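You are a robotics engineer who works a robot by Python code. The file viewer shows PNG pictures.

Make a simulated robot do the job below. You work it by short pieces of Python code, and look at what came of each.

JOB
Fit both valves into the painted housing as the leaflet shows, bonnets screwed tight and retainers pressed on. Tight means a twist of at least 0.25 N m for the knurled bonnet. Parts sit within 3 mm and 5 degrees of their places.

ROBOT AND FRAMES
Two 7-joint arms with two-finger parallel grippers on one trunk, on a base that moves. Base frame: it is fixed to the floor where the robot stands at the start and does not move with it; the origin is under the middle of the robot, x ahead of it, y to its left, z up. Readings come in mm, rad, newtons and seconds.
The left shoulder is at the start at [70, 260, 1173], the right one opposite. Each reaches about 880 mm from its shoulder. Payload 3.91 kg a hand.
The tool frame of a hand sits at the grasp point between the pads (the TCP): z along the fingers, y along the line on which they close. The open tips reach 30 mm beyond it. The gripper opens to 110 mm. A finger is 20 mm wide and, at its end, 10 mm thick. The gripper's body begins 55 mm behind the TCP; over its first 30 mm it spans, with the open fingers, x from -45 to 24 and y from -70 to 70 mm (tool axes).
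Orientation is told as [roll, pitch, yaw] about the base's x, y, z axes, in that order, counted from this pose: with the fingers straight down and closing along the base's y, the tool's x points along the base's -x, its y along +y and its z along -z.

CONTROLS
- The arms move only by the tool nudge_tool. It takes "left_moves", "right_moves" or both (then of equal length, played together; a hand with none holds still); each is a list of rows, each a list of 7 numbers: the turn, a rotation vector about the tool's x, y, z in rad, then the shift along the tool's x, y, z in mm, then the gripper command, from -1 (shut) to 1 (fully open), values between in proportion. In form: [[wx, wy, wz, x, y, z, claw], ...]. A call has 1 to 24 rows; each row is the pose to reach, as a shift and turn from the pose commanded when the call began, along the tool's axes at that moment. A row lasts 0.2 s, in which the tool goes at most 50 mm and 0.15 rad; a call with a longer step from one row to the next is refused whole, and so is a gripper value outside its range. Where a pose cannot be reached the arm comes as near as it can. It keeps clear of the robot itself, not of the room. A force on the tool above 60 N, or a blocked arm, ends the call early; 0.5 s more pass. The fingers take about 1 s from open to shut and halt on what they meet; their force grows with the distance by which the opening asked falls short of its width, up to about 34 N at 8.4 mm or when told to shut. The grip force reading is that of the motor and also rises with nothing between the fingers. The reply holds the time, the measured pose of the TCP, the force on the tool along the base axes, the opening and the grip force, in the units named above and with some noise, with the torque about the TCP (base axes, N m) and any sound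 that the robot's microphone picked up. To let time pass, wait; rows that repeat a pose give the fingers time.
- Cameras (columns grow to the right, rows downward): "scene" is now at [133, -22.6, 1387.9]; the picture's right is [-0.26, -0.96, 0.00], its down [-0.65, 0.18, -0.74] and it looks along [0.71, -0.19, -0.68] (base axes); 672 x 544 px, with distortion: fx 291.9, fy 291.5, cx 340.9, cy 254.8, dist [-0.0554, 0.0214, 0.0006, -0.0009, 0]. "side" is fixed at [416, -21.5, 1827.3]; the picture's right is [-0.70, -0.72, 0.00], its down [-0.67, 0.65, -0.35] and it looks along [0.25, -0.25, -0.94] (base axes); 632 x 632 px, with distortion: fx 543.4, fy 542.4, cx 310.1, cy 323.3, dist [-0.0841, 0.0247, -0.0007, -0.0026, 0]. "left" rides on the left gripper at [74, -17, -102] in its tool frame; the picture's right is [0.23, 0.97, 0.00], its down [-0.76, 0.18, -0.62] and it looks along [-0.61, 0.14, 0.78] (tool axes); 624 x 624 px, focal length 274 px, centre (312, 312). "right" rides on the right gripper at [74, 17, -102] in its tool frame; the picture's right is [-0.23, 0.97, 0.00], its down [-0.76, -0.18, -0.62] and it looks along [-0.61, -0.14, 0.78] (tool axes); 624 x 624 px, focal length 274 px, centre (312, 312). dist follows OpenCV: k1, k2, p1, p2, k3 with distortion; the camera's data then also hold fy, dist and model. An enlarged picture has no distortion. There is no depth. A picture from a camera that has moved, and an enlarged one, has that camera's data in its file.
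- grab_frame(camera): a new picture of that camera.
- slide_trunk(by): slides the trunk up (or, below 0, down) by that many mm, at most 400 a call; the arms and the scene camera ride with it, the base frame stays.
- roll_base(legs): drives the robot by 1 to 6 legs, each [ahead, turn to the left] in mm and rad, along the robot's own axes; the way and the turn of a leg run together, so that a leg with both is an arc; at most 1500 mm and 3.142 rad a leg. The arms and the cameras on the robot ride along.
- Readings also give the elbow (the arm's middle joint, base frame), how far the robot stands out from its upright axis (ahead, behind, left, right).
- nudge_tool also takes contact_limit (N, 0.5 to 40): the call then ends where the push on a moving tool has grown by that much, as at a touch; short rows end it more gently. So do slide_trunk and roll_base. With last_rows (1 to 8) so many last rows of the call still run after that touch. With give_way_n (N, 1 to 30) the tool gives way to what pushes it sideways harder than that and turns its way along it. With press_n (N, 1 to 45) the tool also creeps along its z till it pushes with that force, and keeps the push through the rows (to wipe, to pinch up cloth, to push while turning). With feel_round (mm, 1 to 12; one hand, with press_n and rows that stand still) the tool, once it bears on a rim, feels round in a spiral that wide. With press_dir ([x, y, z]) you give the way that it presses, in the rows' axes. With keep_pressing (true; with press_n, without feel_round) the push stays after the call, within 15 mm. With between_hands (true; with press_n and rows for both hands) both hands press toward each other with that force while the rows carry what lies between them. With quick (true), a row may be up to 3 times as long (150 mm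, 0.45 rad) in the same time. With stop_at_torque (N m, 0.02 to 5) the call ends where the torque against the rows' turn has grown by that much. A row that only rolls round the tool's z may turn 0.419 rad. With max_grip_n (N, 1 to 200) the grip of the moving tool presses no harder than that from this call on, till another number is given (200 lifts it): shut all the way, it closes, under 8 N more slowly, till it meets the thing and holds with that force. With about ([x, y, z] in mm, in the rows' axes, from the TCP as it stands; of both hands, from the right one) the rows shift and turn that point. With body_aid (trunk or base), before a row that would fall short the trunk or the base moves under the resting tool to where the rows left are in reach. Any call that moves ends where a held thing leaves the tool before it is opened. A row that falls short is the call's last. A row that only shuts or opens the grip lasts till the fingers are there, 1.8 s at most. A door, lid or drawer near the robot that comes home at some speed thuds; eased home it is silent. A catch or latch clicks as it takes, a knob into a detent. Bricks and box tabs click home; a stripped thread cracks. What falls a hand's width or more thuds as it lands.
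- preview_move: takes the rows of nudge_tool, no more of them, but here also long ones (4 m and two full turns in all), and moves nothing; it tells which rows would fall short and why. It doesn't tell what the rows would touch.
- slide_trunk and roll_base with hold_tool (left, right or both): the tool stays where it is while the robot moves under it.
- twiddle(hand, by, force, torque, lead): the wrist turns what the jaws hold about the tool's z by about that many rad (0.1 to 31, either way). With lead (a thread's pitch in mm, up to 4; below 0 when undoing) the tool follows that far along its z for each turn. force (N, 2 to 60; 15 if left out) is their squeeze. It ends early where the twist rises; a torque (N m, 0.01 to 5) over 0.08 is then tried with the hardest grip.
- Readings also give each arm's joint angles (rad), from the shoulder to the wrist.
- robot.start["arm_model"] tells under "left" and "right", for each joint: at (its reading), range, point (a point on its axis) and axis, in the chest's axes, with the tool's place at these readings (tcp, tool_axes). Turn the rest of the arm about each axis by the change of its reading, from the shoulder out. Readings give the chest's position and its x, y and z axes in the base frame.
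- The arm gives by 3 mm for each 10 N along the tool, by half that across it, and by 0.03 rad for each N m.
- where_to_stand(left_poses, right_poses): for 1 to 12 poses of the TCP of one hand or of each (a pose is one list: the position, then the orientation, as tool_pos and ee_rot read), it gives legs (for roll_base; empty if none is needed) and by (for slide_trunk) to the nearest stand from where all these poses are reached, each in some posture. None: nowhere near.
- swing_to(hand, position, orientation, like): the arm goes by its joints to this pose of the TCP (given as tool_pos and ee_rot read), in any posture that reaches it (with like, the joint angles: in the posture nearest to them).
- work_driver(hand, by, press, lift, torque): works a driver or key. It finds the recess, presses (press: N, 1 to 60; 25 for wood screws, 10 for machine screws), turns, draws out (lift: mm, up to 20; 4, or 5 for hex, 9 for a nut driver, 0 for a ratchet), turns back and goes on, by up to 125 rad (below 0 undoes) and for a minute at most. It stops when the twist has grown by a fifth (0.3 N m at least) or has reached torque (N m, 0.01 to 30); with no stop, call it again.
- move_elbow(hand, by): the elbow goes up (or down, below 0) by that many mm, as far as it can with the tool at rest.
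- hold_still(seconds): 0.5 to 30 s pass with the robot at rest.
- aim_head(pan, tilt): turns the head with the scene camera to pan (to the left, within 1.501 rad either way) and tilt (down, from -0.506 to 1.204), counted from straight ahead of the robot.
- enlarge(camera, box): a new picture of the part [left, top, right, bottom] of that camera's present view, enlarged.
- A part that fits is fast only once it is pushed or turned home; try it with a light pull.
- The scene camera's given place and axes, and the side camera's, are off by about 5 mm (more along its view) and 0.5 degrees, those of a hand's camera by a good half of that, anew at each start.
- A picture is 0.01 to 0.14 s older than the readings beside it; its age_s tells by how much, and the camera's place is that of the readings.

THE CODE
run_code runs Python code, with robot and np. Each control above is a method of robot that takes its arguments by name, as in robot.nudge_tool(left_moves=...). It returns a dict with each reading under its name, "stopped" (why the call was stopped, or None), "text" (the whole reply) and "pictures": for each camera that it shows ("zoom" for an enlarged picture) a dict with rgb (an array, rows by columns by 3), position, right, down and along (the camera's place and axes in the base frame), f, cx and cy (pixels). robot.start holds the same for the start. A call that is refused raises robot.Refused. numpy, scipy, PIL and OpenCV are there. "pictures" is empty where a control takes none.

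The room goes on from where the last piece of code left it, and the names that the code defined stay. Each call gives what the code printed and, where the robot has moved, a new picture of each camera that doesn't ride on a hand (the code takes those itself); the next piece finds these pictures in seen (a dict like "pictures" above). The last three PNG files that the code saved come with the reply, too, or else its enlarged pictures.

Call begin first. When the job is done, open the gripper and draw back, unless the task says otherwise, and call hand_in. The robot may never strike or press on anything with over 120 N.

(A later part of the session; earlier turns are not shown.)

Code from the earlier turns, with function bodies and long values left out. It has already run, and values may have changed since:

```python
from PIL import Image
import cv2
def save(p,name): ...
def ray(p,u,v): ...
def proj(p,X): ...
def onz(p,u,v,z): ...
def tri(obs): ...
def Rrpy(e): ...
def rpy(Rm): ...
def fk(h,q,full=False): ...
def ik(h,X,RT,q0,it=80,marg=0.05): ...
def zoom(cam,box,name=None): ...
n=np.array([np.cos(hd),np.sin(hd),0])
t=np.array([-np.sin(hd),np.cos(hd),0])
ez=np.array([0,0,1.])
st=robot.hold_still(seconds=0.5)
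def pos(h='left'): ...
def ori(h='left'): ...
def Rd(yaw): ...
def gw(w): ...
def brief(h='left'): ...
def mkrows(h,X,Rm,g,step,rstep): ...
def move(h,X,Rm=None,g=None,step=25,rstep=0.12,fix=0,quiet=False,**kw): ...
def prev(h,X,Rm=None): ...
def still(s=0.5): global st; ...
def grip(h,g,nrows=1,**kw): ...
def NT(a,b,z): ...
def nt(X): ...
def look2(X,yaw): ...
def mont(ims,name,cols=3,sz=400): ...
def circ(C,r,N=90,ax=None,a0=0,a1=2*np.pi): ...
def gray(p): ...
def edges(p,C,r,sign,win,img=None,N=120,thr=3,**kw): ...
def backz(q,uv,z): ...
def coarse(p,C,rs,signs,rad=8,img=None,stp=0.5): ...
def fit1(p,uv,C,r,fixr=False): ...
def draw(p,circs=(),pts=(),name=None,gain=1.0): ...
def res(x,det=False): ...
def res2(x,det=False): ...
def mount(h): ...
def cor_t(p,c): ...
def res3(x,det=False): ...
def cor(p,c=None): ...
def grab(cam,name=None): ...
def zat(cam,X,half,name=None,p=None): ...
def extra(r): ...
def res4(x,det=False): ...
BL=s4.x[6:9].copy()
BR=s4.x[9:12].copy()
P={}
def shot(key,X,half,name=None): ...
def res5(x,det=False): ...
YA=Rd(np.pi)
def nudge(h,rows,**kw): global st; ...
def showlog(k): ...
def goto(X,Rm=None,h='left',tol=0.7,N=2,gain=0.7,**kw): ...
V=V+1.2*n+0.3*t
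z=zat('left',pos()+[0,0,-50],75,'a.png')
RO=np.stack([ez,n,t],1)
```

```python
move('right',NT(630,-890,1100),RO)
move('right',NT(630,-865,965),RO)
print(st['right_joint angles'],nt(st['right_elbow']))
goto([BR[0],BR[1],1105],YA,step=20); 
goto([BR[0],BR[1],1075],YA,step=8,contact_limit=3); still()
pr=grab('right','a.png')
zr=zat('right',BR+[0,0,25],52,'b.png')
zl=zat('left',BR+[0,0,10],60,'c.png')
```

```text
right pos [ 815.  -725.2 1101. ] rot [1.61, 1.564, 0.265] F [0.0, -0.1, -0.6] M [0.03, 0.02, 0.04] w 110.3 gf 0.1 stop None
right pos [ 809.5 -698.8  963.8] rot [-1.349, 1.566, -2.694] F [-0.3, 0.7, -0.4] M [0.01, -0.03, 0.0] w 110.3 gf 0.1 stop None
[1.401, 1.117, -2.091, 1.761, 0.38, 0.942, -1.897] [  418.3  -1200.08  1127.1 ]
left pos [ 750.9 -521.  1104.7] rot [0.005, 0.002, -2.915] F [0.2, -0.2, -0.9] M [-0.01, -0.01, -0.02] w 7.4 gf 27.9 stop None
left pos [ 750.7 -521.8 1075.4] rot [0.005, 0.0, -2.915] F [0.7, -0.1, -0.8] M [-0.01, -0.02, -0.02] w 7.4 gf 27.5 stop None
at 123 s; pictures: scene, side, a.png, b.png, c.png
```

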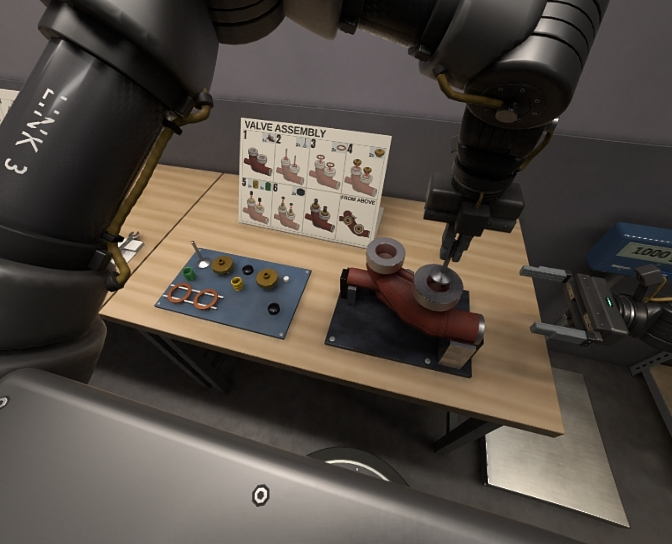

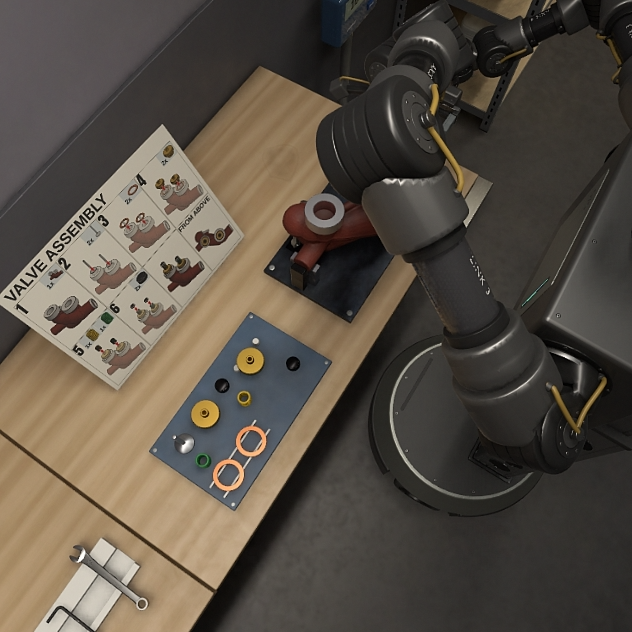

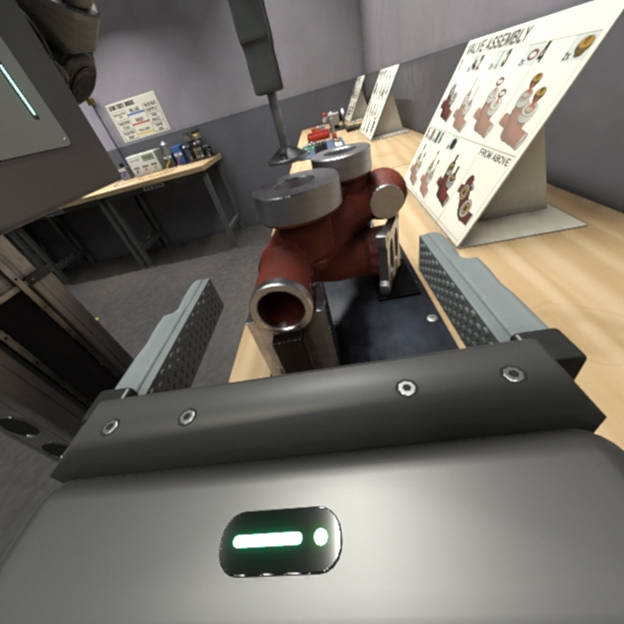

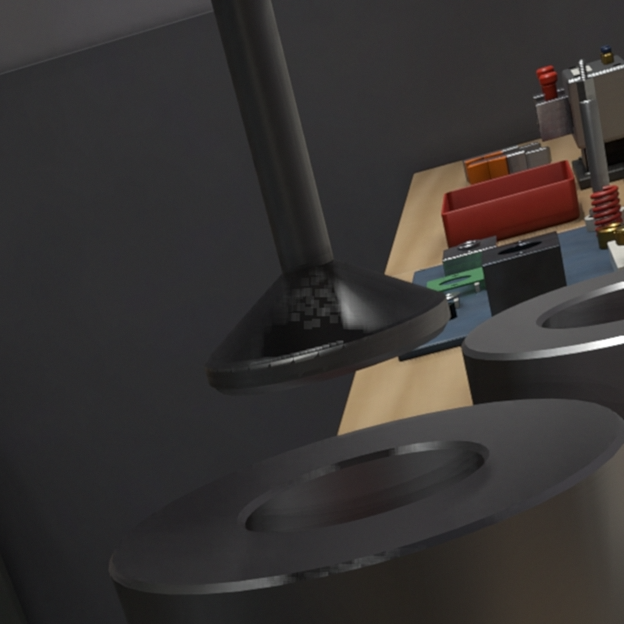

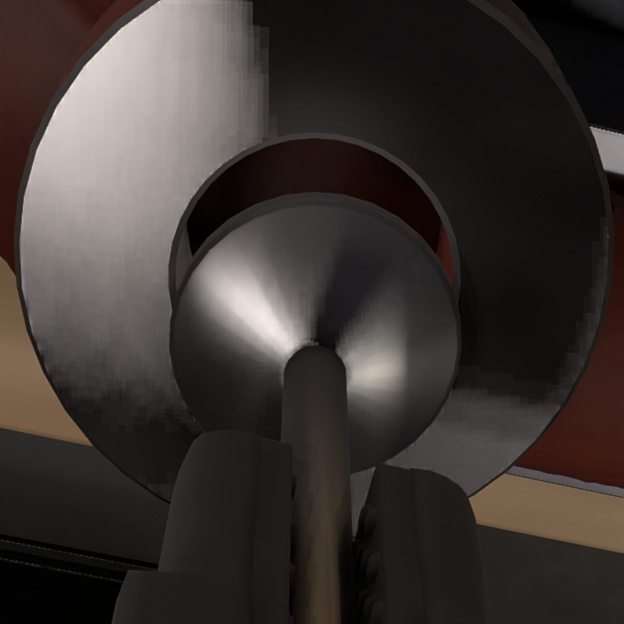

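```python
def rect(p,X,hw=30,hh=30,sc=10,gamma=0.7,grid=True):
    q=cor(p); X=np.array(X,float); o=np.array(q['position']); a=X-o; D=np.linalg.norm(a); a/=D
    r=np.cross(a,ez); r/=np.linalg.norm(r); d=np.cross(a,r)
    W,H=int(2*hw*sc),int(2*hh*sc)
    uu,vv=np.meshgrid((np.arange(W)+.5-W/2)/sc,(np.arange(H)+.5-H/2)/sc)
    Pw=X+uu.reshape(-1,1)*r+vv.reshape(-1,1)*d
    uv=proj(q,Pw).reshape(H,W,2).astype(np.float32)-0.5
    im=cv2.remap(np.asarray(p['rgb']).astype(np.uint8),uv[...,0],uv[...,1],cv2.INTER_CUBIC)
    im=(255*(im/255.)**gamma).astype(np.uint8); raw=im.copy()
    if grid:
        for k in range(-int(hw),int(hw)+1):
            x=int(W/2+k*sc); L=14 if k%10==0 else 9 if k%5==0 else 4
            cv2.line(im,(x,0),(x,L),(255,255,0),1); cv2.line(im,(x,H-1),(x,H-1-L),(255,255,0),1)
        for y in range(0,H,8): im[y:y+2,W//2]=(0,255,255)
    return {'rgb':raw,'im':im,'position':o,'right':r,'down':d,'along':a,'f':D*sc,'cx':W/2,'cy':H/2,'corrected':True,'cam':'virt'}
def side(ps,name):
    Image.fromarray(np.hstack([p['im'] if isinstance(p,dict) else p for p in ps])).save(name)
a=rect(zr,BR+[0,0,8]); b=rect(zl,BR+[0,0,8]); side([a,b],'a.png')
print(a['right']@n,a['right']@t,b['right']@n,b['right']@t)
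```

```text
0.9923228120136466 0.12367472157773055 -0.24230190533466245 0.9702009001599576
at 123 s; pictures: a.png
```

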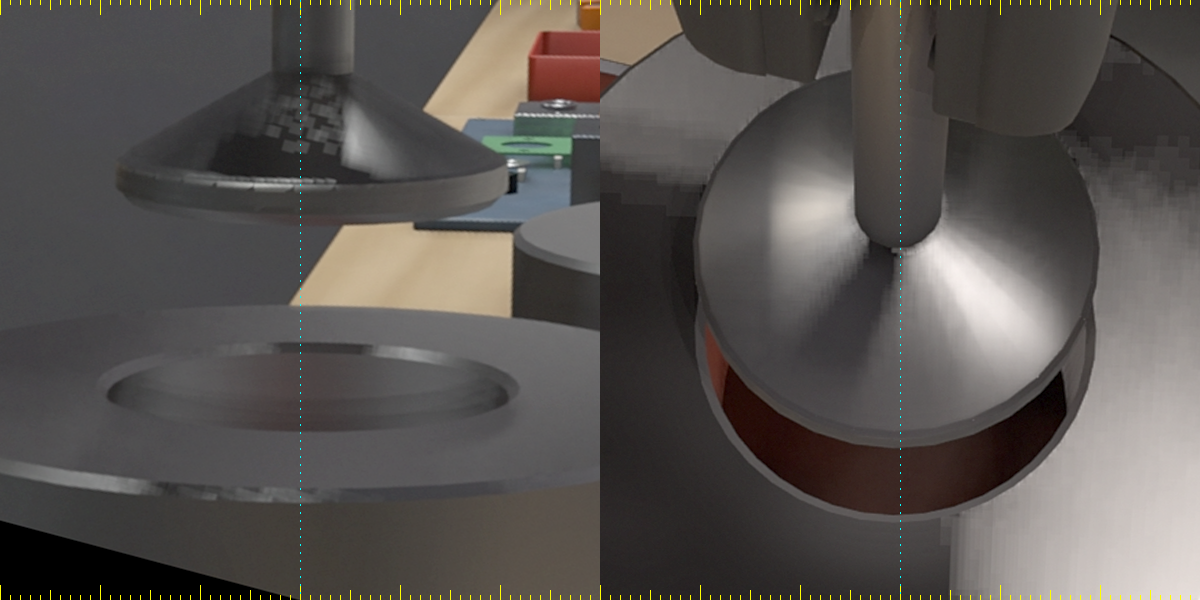

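```python
p0=pos()
move('left',p0-0.4*n+[0,0,-12],None,step=3,contact_limit=3)
zr=zat('right',BR+[0,0,15],52); zl=zat('left',BR+[0,0,5],60)
side([rect(zr,BR+[0,0,3]),rect(zl,BR+[0,0,3])],'a.png')
if not st['stopped']:
    move('left',pos()+[0,0,-32],None,step=2,contact_limit=3); still(); brief()
    zr=zat('right',BR+[0,0,15],52); zl=zat('left',BR+[0,0,-10],70)
    side([rect(zr,BR+[0,0,10]),rect(zl,BR+[0,0,-10])],'b.png')
```

```text
left pos [ 749.  -521.7 1063.4] rot [0.005, 0.002, -2.914] F [0.2, 0.0, 0.0] M [0.02, -0.02, 0.02] w 7.4 gf 27.0 stop None
left pos [ 749.7 -522.2 1029.5] rot [0.005, 0.0, -2.914] F [-0.5, -0.6, -1.1] M [-0.01, -0.01, 0.0] w 7.4 gf 28.0 stop None
left pos [ 749.7 -522.2 1029.9] rot [0.005, 0.002, -2.915] F [-0.3, -0.4, -1.0] M [0.03, -0.03, 0.01] w 7.4 gf 27.8 stop None
at 129 s; pictures: scene, side, a.png, b.png
```

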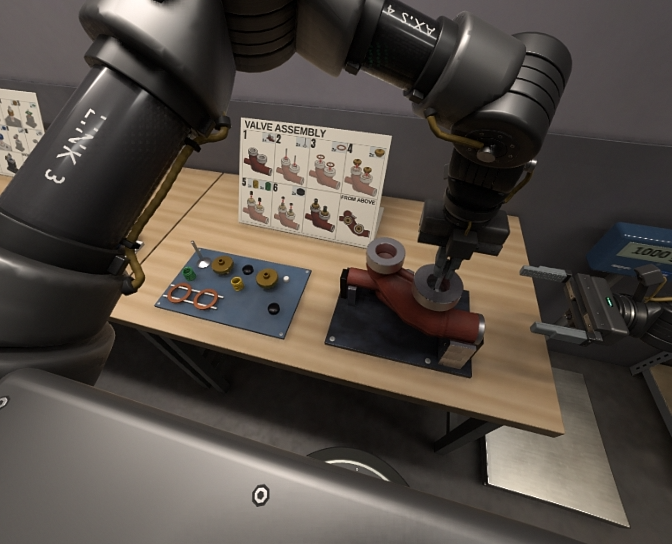

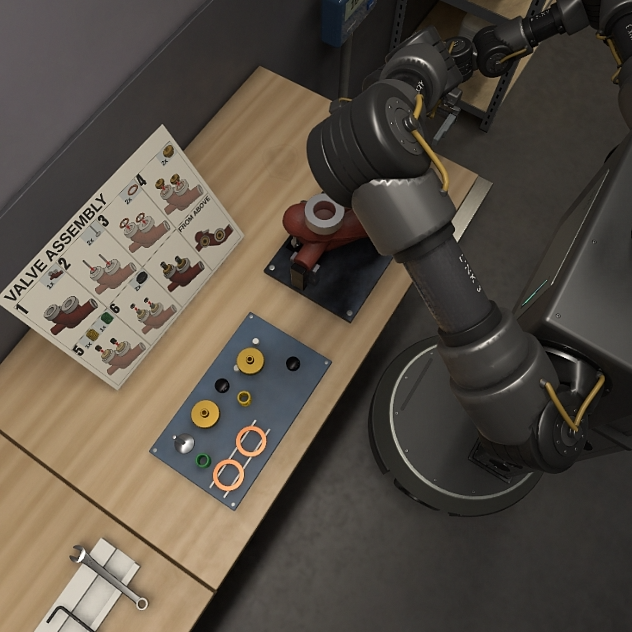

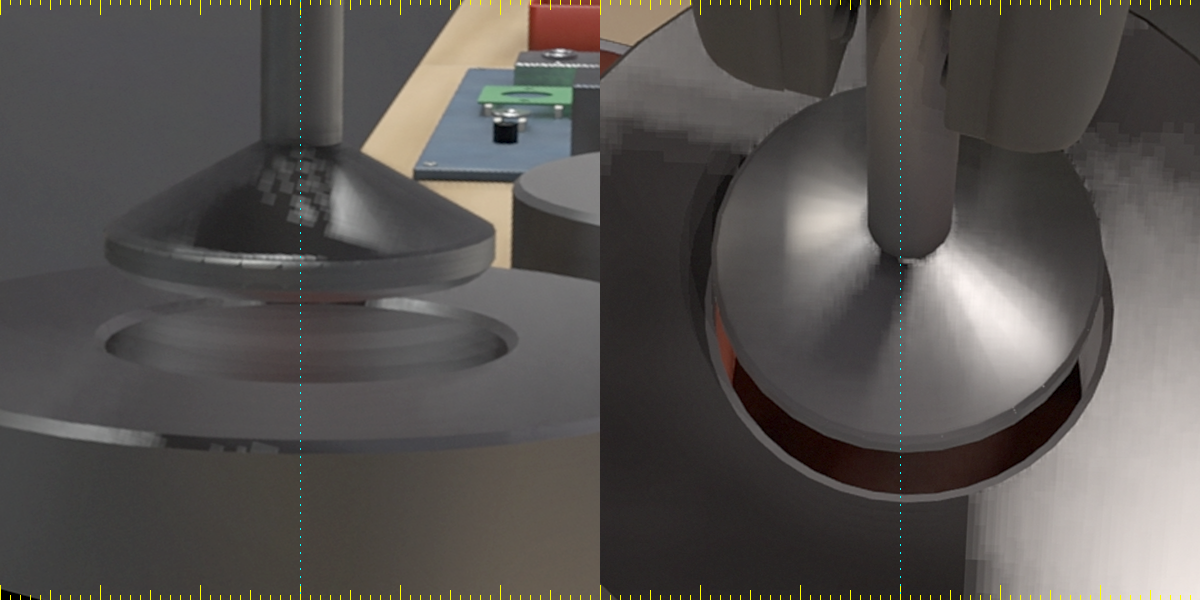

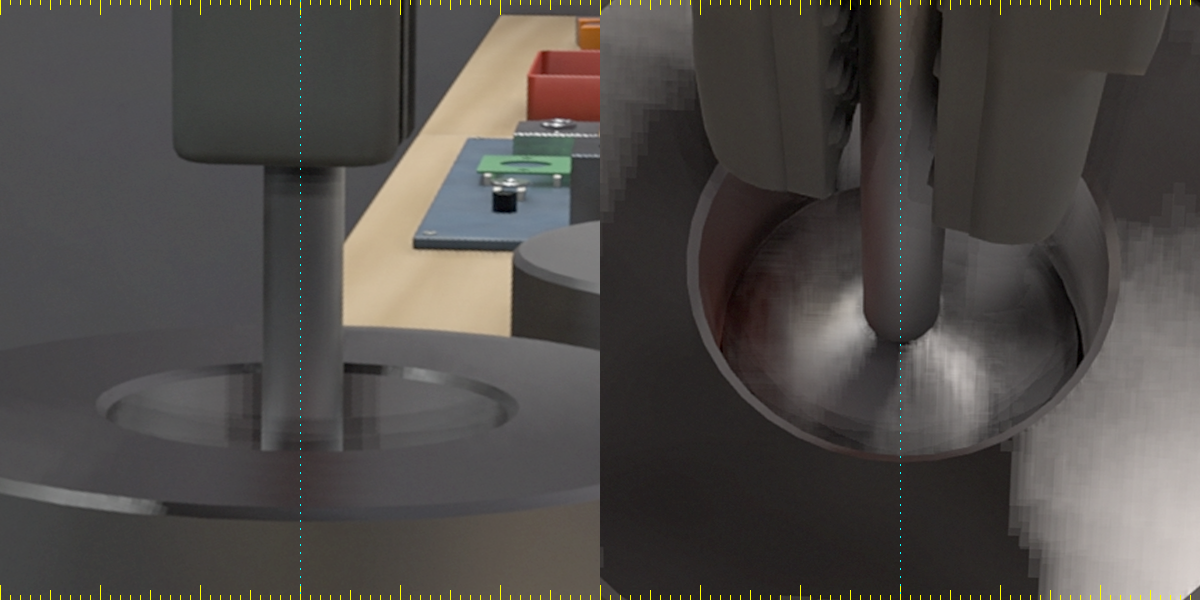

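```python
move('left',pos()+0.3*n+[0,0,-12],None,step=1,contact_limit=3); still(); brief(); print(st['left_mean force'])
zr=zat('right',BR+[0,0,15],52); zl=zat('left',BR+[0,0,-10],70)
side([rect(zr,BR+[0,0,10]),rect(zl,BR+[0,0,-10])],'b.png')
```

```text
>> stopped in row 6 (left hand): the force on the tool changed by as much as was asked; the commanded pose now lies on the row's line, as far along as the tool got
left pos [ 750.3 -522.1 1029.2] rot [0.003, 0.002, -2.914] F [-0.9, 0.1, 1.1] M [0.04, -0.01, -0.01] w 7.4 gf 27.3 stop stopped in row 6 (left hand): the force on the tool changed by as much as was asked; the commanded pose now lies on the row's line, as far along as the tool got
left pos [ 750.3 -522.1 1029.2] rot [0.003, 0.002, -2.914] F [-0.7, 1.2, 0.0] M [0.01, 0.03, 0.03] w 7.4 gf 27.4 stop None
[-0.35, -0.27, 0.55]
at 131 s; pictures: scene, side, b.png
```

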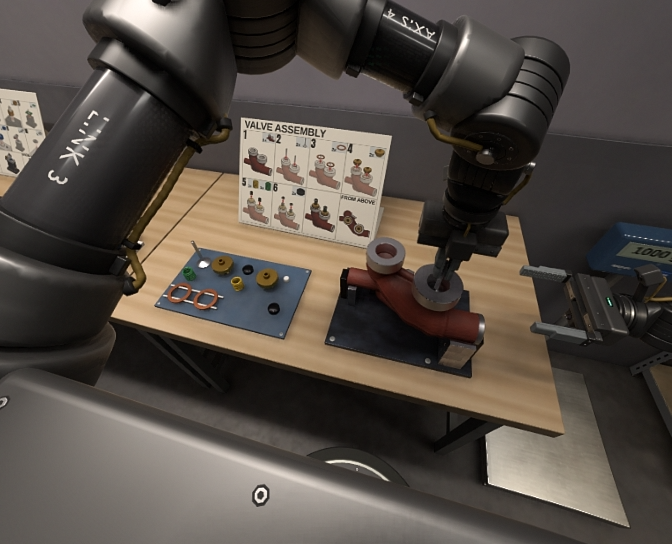

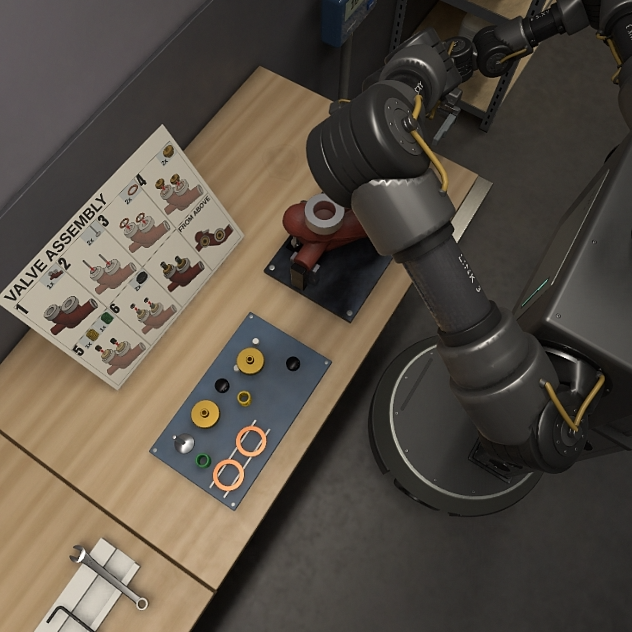

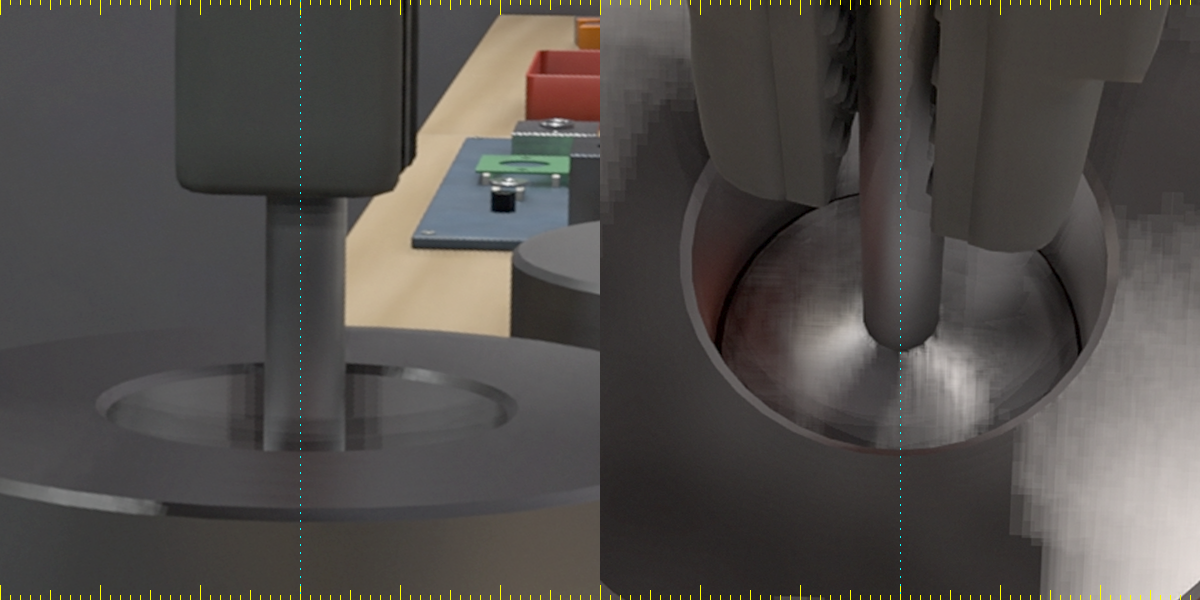

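```python
grip('left',gw(32),nrows=3)
move('left',pos()+[0,0,65],None,step=10); still()
zr=zat('right',BR+[0,0,30],52); zl=zat('left',BR+[0,0,20],70)
side([rect(zr,BR+[0,0,28],30,40,9),rect(zl,BR+[0,0,28],30,40,9)],'a.png')
V=P['v1top'].copy()
goto([V[0],V[1],1100],YA,step=25,N=0)
goto([V[0],V[1],920],YA,step=15); still()
z=zat('left',V+[0,0,-35],65)
draw(z,[(V-[0,0,86],19),(V,3)],name='b.png')
```

```text
left pos [ 750.5 -522.4 1029. ] rot [0.003, 0.0, -2.915] F [0.5, 0.3, -0.5] M [-0.02, 0.0, -0.02] w 32.2 gf 0.0 stop None
left pos [ 750.4 -522.7 1094.2] rot [0.003, 0.002, -2.915] F [-0.3, 1.1, -0.7] M [0.0, 0.0, -0.03] w 32.2 gf 0.1 stop None
left pos [ 679.5   52.4 1100.5] rot [0.005, 0.0, -2.915] F [0.3, 0.7, 0.3] M [0.03, 0.01, 0.01] w 32.2 gf 0.0 stop None
left pos [681.3  51.9 920.7] rot [0.003, 0.0, -2.915] F [0.4, 0.7, -0.4] M [0.0, -0.01, 0.01] w 32.2 gf 0.1 stop None
at 144 s; pictures: scene, side, a.png, b.png
```

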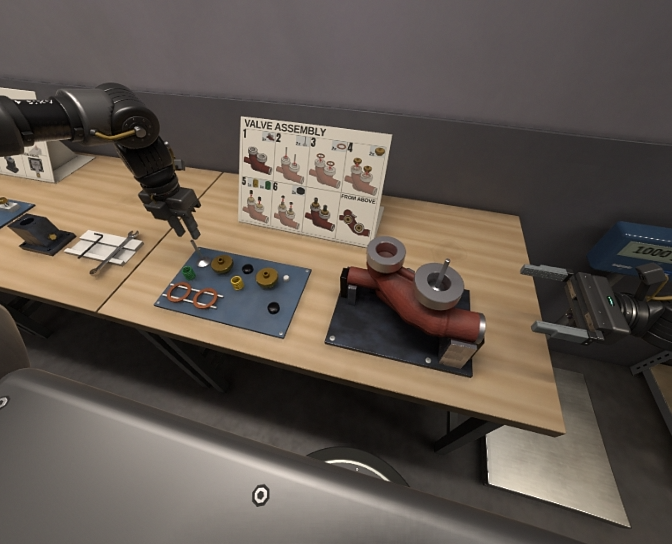

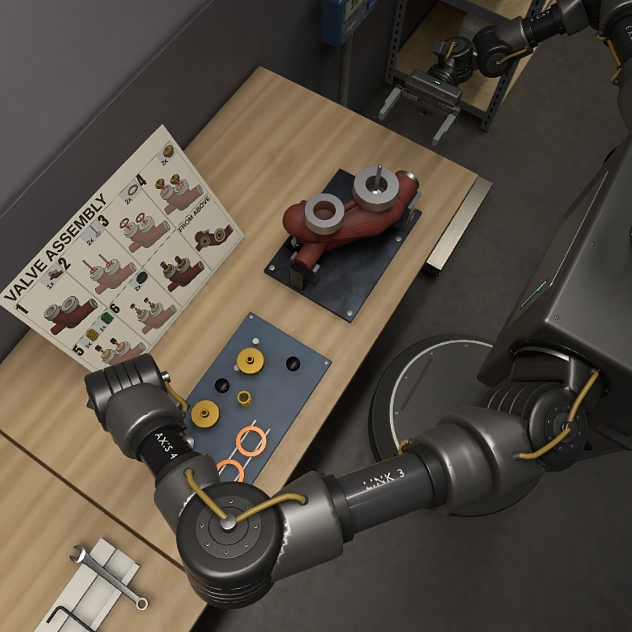

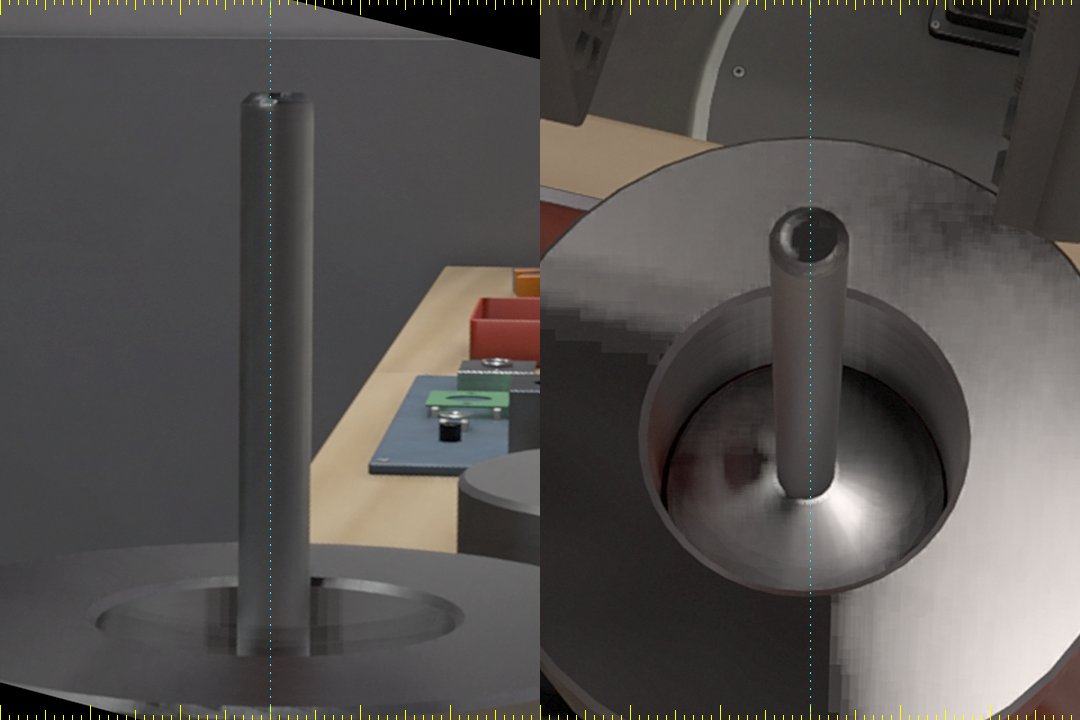

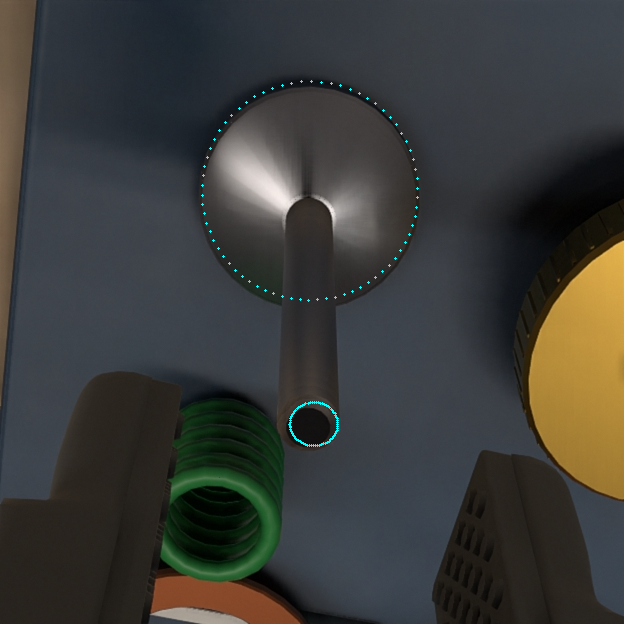

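```python
V=V-0.7*n+0.3*t
goto([V[0],V[1],869],None,step=8,contact_limit=4); still()
z=zat('left',pos()+[0,0,-25],90)
draw(z,[(V-[0,0,86],19),(V,3)],name='a.png')
```

```text
left pos [678.8  53.5 868.7] rot [0.003, 0.0, -2.915] F [0.2, 0.2, 0.0] M [0.01, -0.01, -0.04] w 32.2 gf 0.1 stop None
at 149 s; pictures: scene, side, a.png
```

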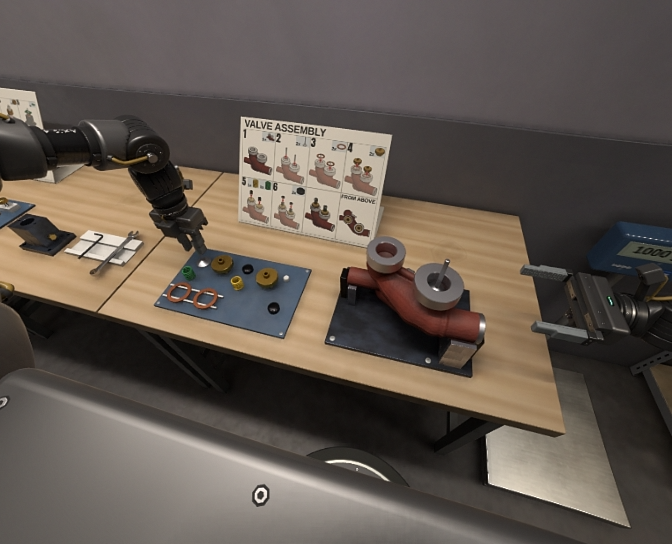

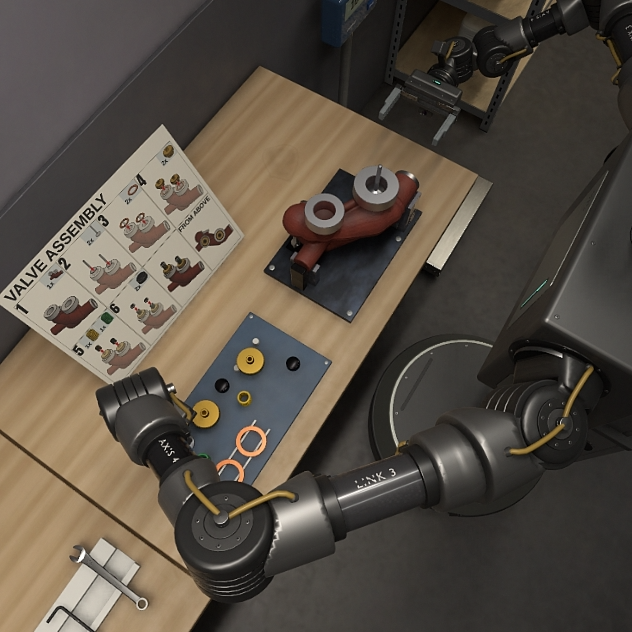

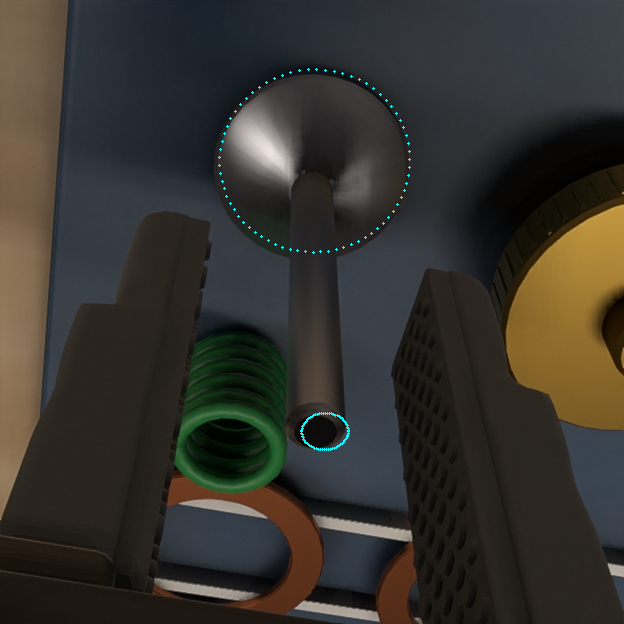

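```python
move('left',pos()-1.0*t,None)
grip('left',-1,max_grip_n=20); still(); brief()
goto(pos()+[0,0,40],None,step=8,N=0)
assert 6<st['left_gripper_width']<9
goto([pos()[0],pos()[1],1110],YA,step=20,N=0)
goto([BL[0],BL[1],1105],YA,step=20)
goto([BL[0],BL[1],1068],YA,step=8,contact_limit=3); still()
zr=zat('right',BL+[0,0,15],52); zl=zat('left',BL+[0,0,5],60)
side([rect(zr,BL+[0,0,5]),rect(zl,BL+[0,0,5])],'a.png')
```

```text
left pos [678.5  50.8 868.8] rot [0.003, 0.002, -2.914] F [-0.1, 0.3, -1.1] M [0.01, -0.02, 0.01] w 32.2 gf 0.0 stop None
left pos [679.3  50.8 867.6] rot [0.003, 0.0, -2.914] F [0.4, -0.4, 1.7] M [-0.01, -0.01, -0.02] w 7.3 gf 21.7 stop None
left pos [679.3  50.8 867.6] rot [0.003, 0.0, -2.914] F [-0.1, -0.3, 0.8] M [0.0, 0.03, -0.03] w 7.3 gf 21.5 stop None
left pos [678.9  50.3 907.5] rot [0.003, 0.0, -2.914] F [-0.5, 0.0, -0.6] M [-0.01, 0.01, 0.03] w 7.3 gf 21.3 stop None
left pos [ 678.7   51.  1109.9] rot [0.003, 0.0, -2.914] F [-0.1, 0.0, -1.2] M [0.01, 0.04, 0.04] w 7.3 gf 21.8 stop None
left pos [ 779.9 -415.6 1105.7] rot [0.003, 0.0, -2.914] F [0.6, 0.0, -1.3] M [0.0, 0.0, -0.01] w 7.3 gf 21.6 stop None
left pos [ 780.  -412.8 1067.9] rot [0.003, 0.0, -2.914] F [0.1, -0.5, -1.8] M [0.0, -0.01, -0.01] w 7.3 gf 21.8 stop None
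at 166 s; pictures: scene, side, a.png
```

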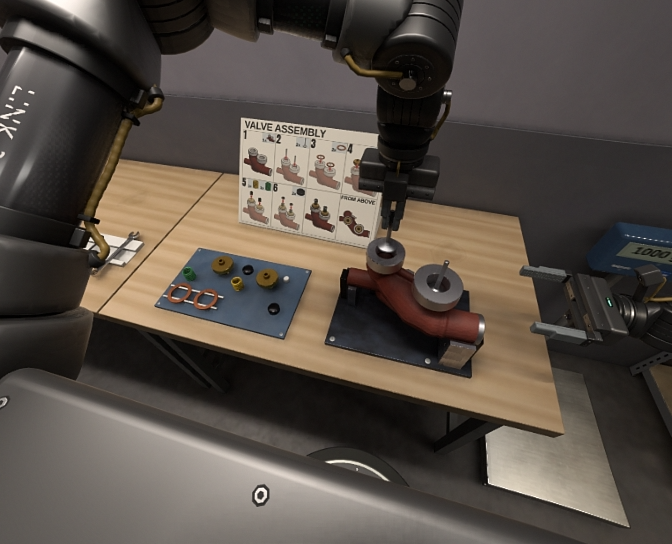

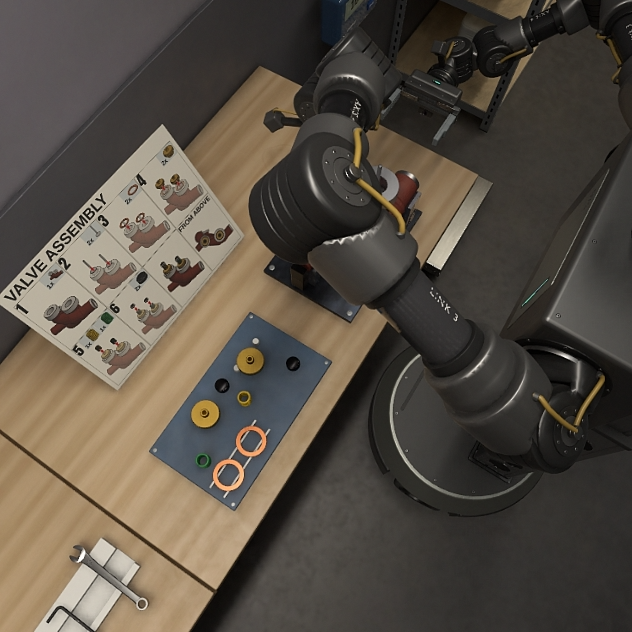

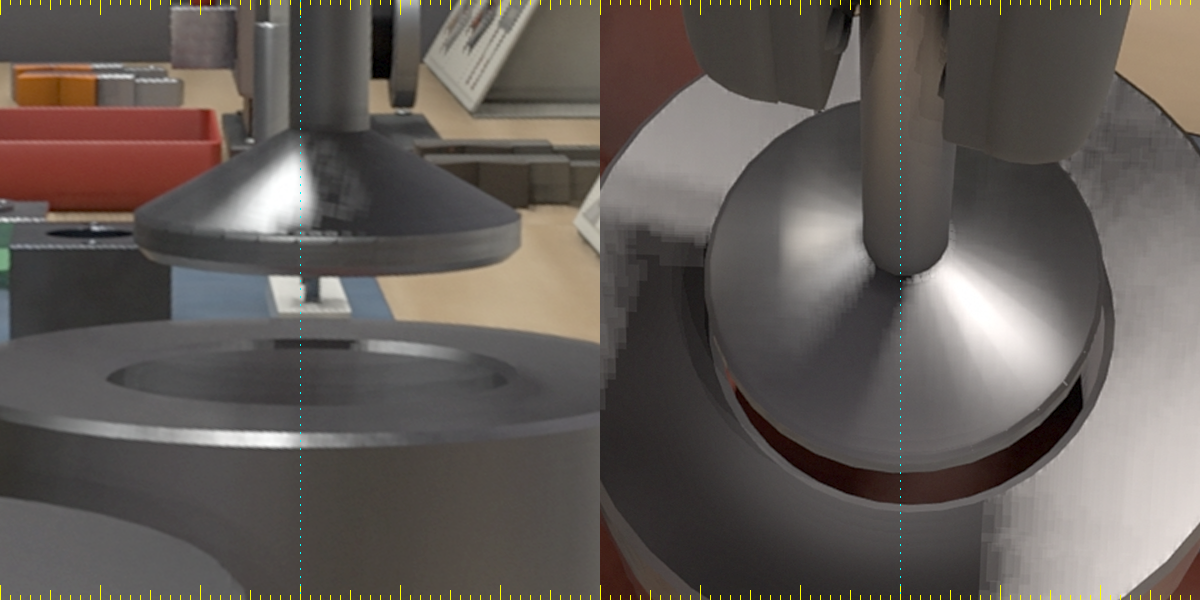

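```python
def two(B,dz=5,name='a.png',hw=30,hh=30,sc=10,hl=60):
    global zr,zl,ra,rb
    zr=zat('right',B+[0,0,dz+5],52); zl=zat('left',B+[0,0,dz],hl)
    ra=rect(zr,B+[0,0,dz],hw,hh,sc); rb=rect(zl,B+[0,0,dz],hw,hh,sc); side([ra,rb],name)
move('left',pos()-1.7*n+0.2*t+[0,0,-6],None,step=2,contact_limit=3); still()
two(BL,3)
```

```text
left pos [ 778.7 -412.1 1061.3] rot [0.003, 0.0, -2.914] F [0.7, -1.3, -0.9] M [-0.04, 0.02, 0.02] w 7.3 gf 21.7 stop None
at 167 s; pictures: scene, side, a.png
```

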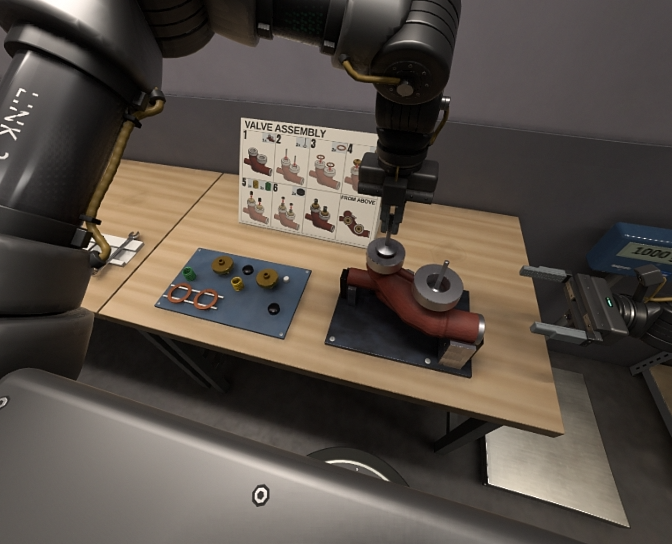

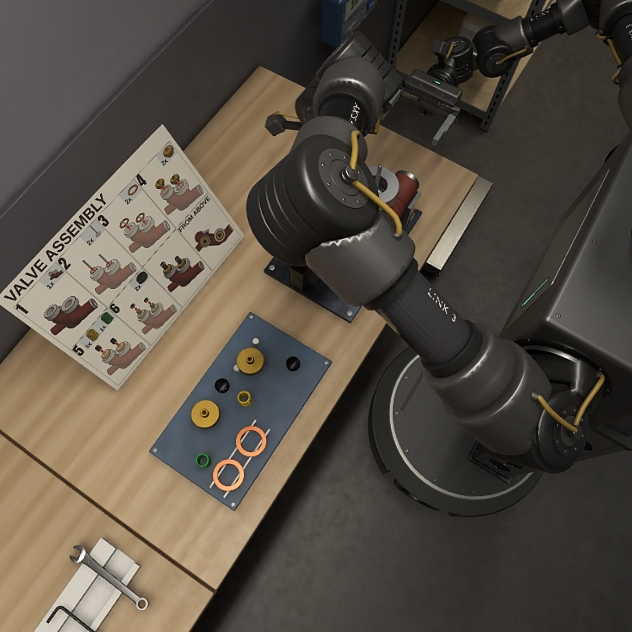

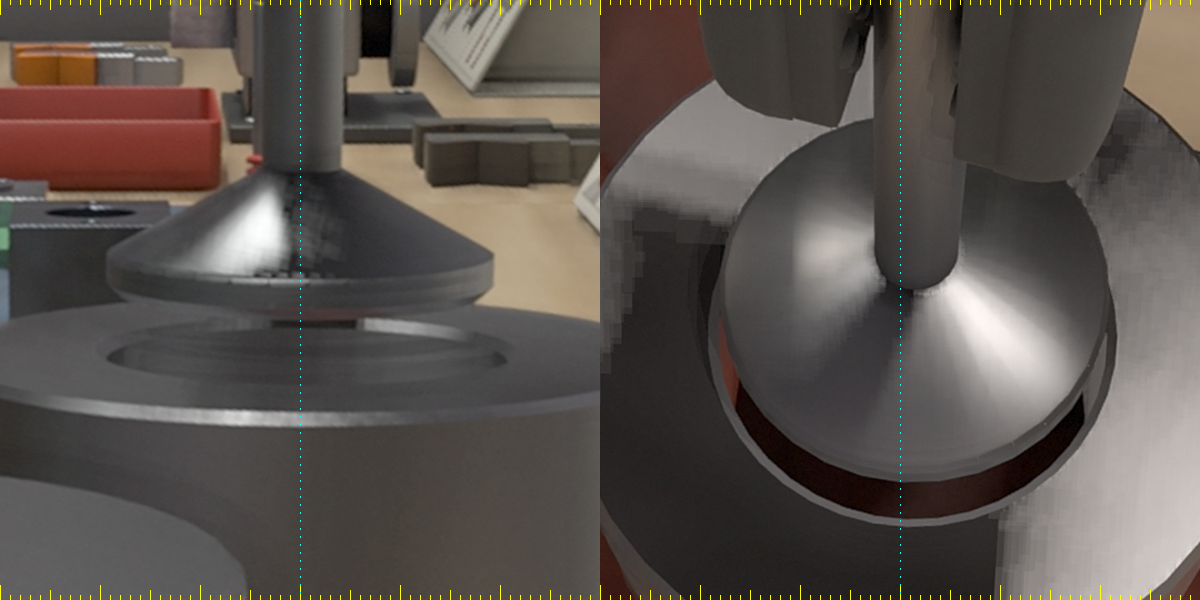

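```python
move('left',pos()+0.5*n+[0,0,-10],None,step=2,contact_limit=3)
if not st['stopped']: move('left',pos()+[0,0,-30],None,step=1.5,contact_limit=3)
still(); brief(); print(st['left_mean force'])
two(BL,0,hl=70)
```

```text
left pos [ 778.2 -411.9 1052.2] rot [0.003, 0.0, -2.914] F [-0.3, -0.3, -0.5] M [0.02, -0.01, 0.01] w 7.3 gf 21.4 stop None
  >> stopped in row 18 (left hand): the force on the tool changed by as much as was asked; the commanded pose now lies on the row's line, as far along as the tool got
left pos [ 777.8 -414.5 1027.2] rot [0.001, 0.0, -2.914] F [-0.7, 0.7, 0.8] M [0.06, 0.01, -0.03] w 7.3 gf 21.6 stop stopped in row 18 (left hand): the force on the tool changed by as much as was asked; the commanded pose now lies on the row's line, as far along as the tool got
left pos [ 777.8 -414.5 1027.2] rot [0.001, 0.0, -2.914] F [0.1, -0.1, 0.4] M [0.04, -0.01, 0.01] w 7.3 gf 21.4 stop None
[-0.26, -0.04, 0.68]
at 174 s; pictures: scene, side, a.png
```

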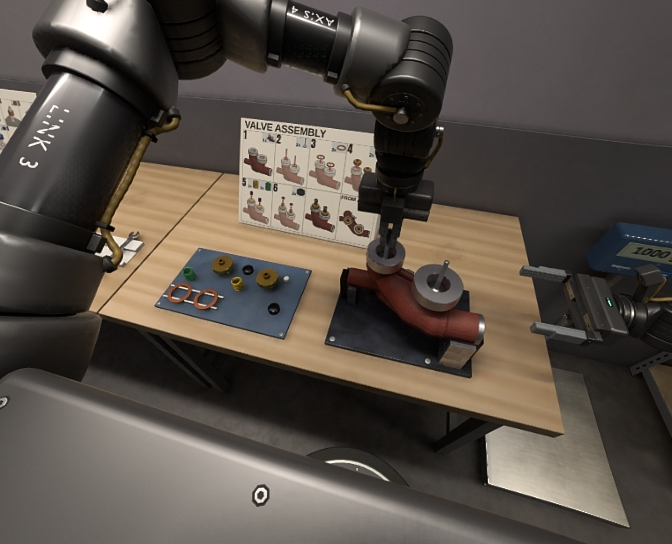

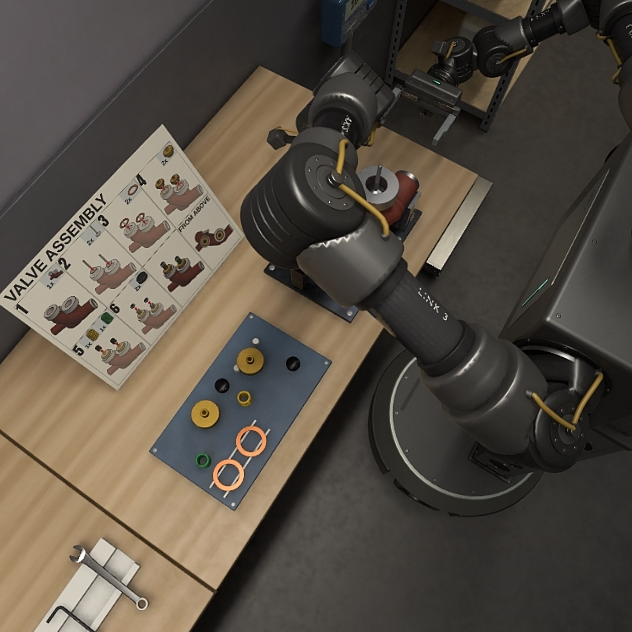

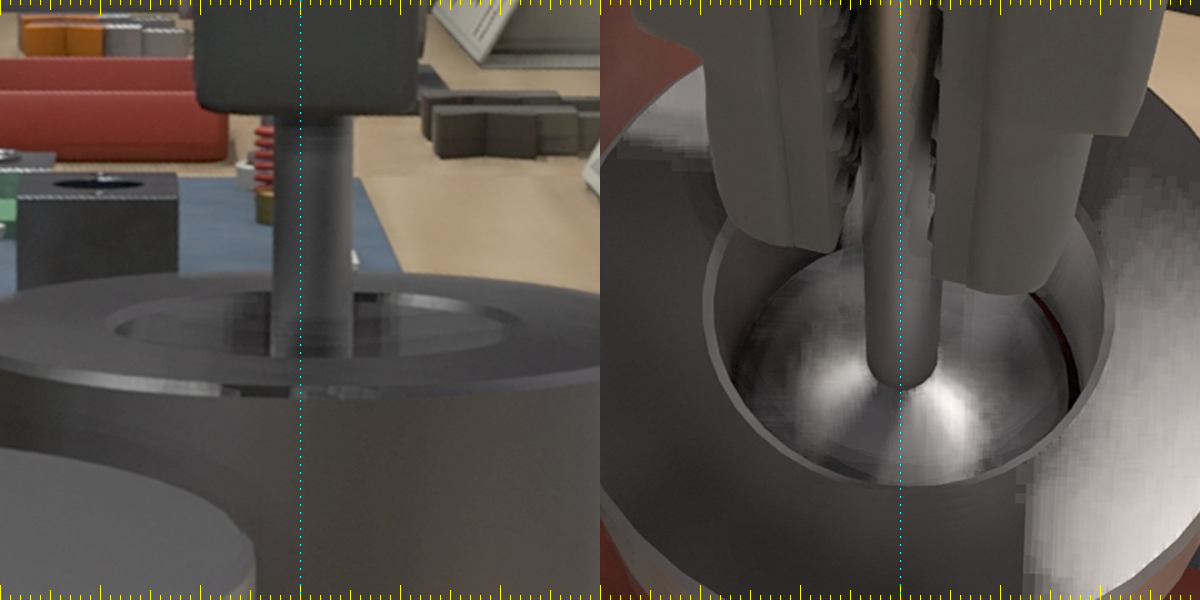

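```python
move('left',pos()+0.6*t,None)
grip('left',gw(32),nrows=3)
move('left',pos()+[0,0,65],None,step=10); still()
two(BL,28,'a.png',30,40,9,70)
g2=P['g2'].copy(); g1=P['g1'].copy()
goto([g2[0],g2[1],1100],YA,step=25,N=0)
goto([g2[0],g2[1],880],YA,step=15,g=gw(80)); still()
ga=zat('left',g2,75,'b.png')
goto([g2[0],g2[1],880],Rd(np.pi/2),step=15); still()
gb=zat('left',g2,75,'c.png')
```

```text
left pos [ 777.2 -412.3 1028.3] rot [0.001, 0.0, -2.914] F [-0.3, 0.3, -1.6] M [-0.01, 0.02, -0.02] w 7.3 gf 21.5 stop None
left pos [ 777.  -412.4 1026.4] rot [0.003, 0.0, -2.914] F [0.8, -0.6, -0.1] M [0.01, 0.02, -0.02] w 32.3 gf 0.1 stop None
left pos [ 777.7 -413.5 1092.2] rot [0.003, 0.0, -2.914] F [0.4, -0.9, -0.1] M [0.03, 0.01, -0.01] w 32.3 gf 0.0 stop None
left pos [ 595.8  -41.1 1103.5] rot [0.003, 0.0, -2.914] F [-0.1, -0.4, -0.4] M [0.01, -0.01, 0.02] w 32.3 gf 0.0 stop None
left pos [597.1 -41.8 880.4] rot [0.003, 0.0, -2.915] F [0.0, -0.3, 0.1] M [-0.01, 0.0, 0.02] w 80.5 gf 0.2 stop None
left pos [597.2 -41.1 879.2] rot [0.0, -0.003, 1.804] F [-0.6, 0.1, -0.5] M [0.01, -0.01, 0.04] w 80.5 gf 0.1 stop None
at 191 s; pictures: scene, side, a.png, b.png, c.png
```

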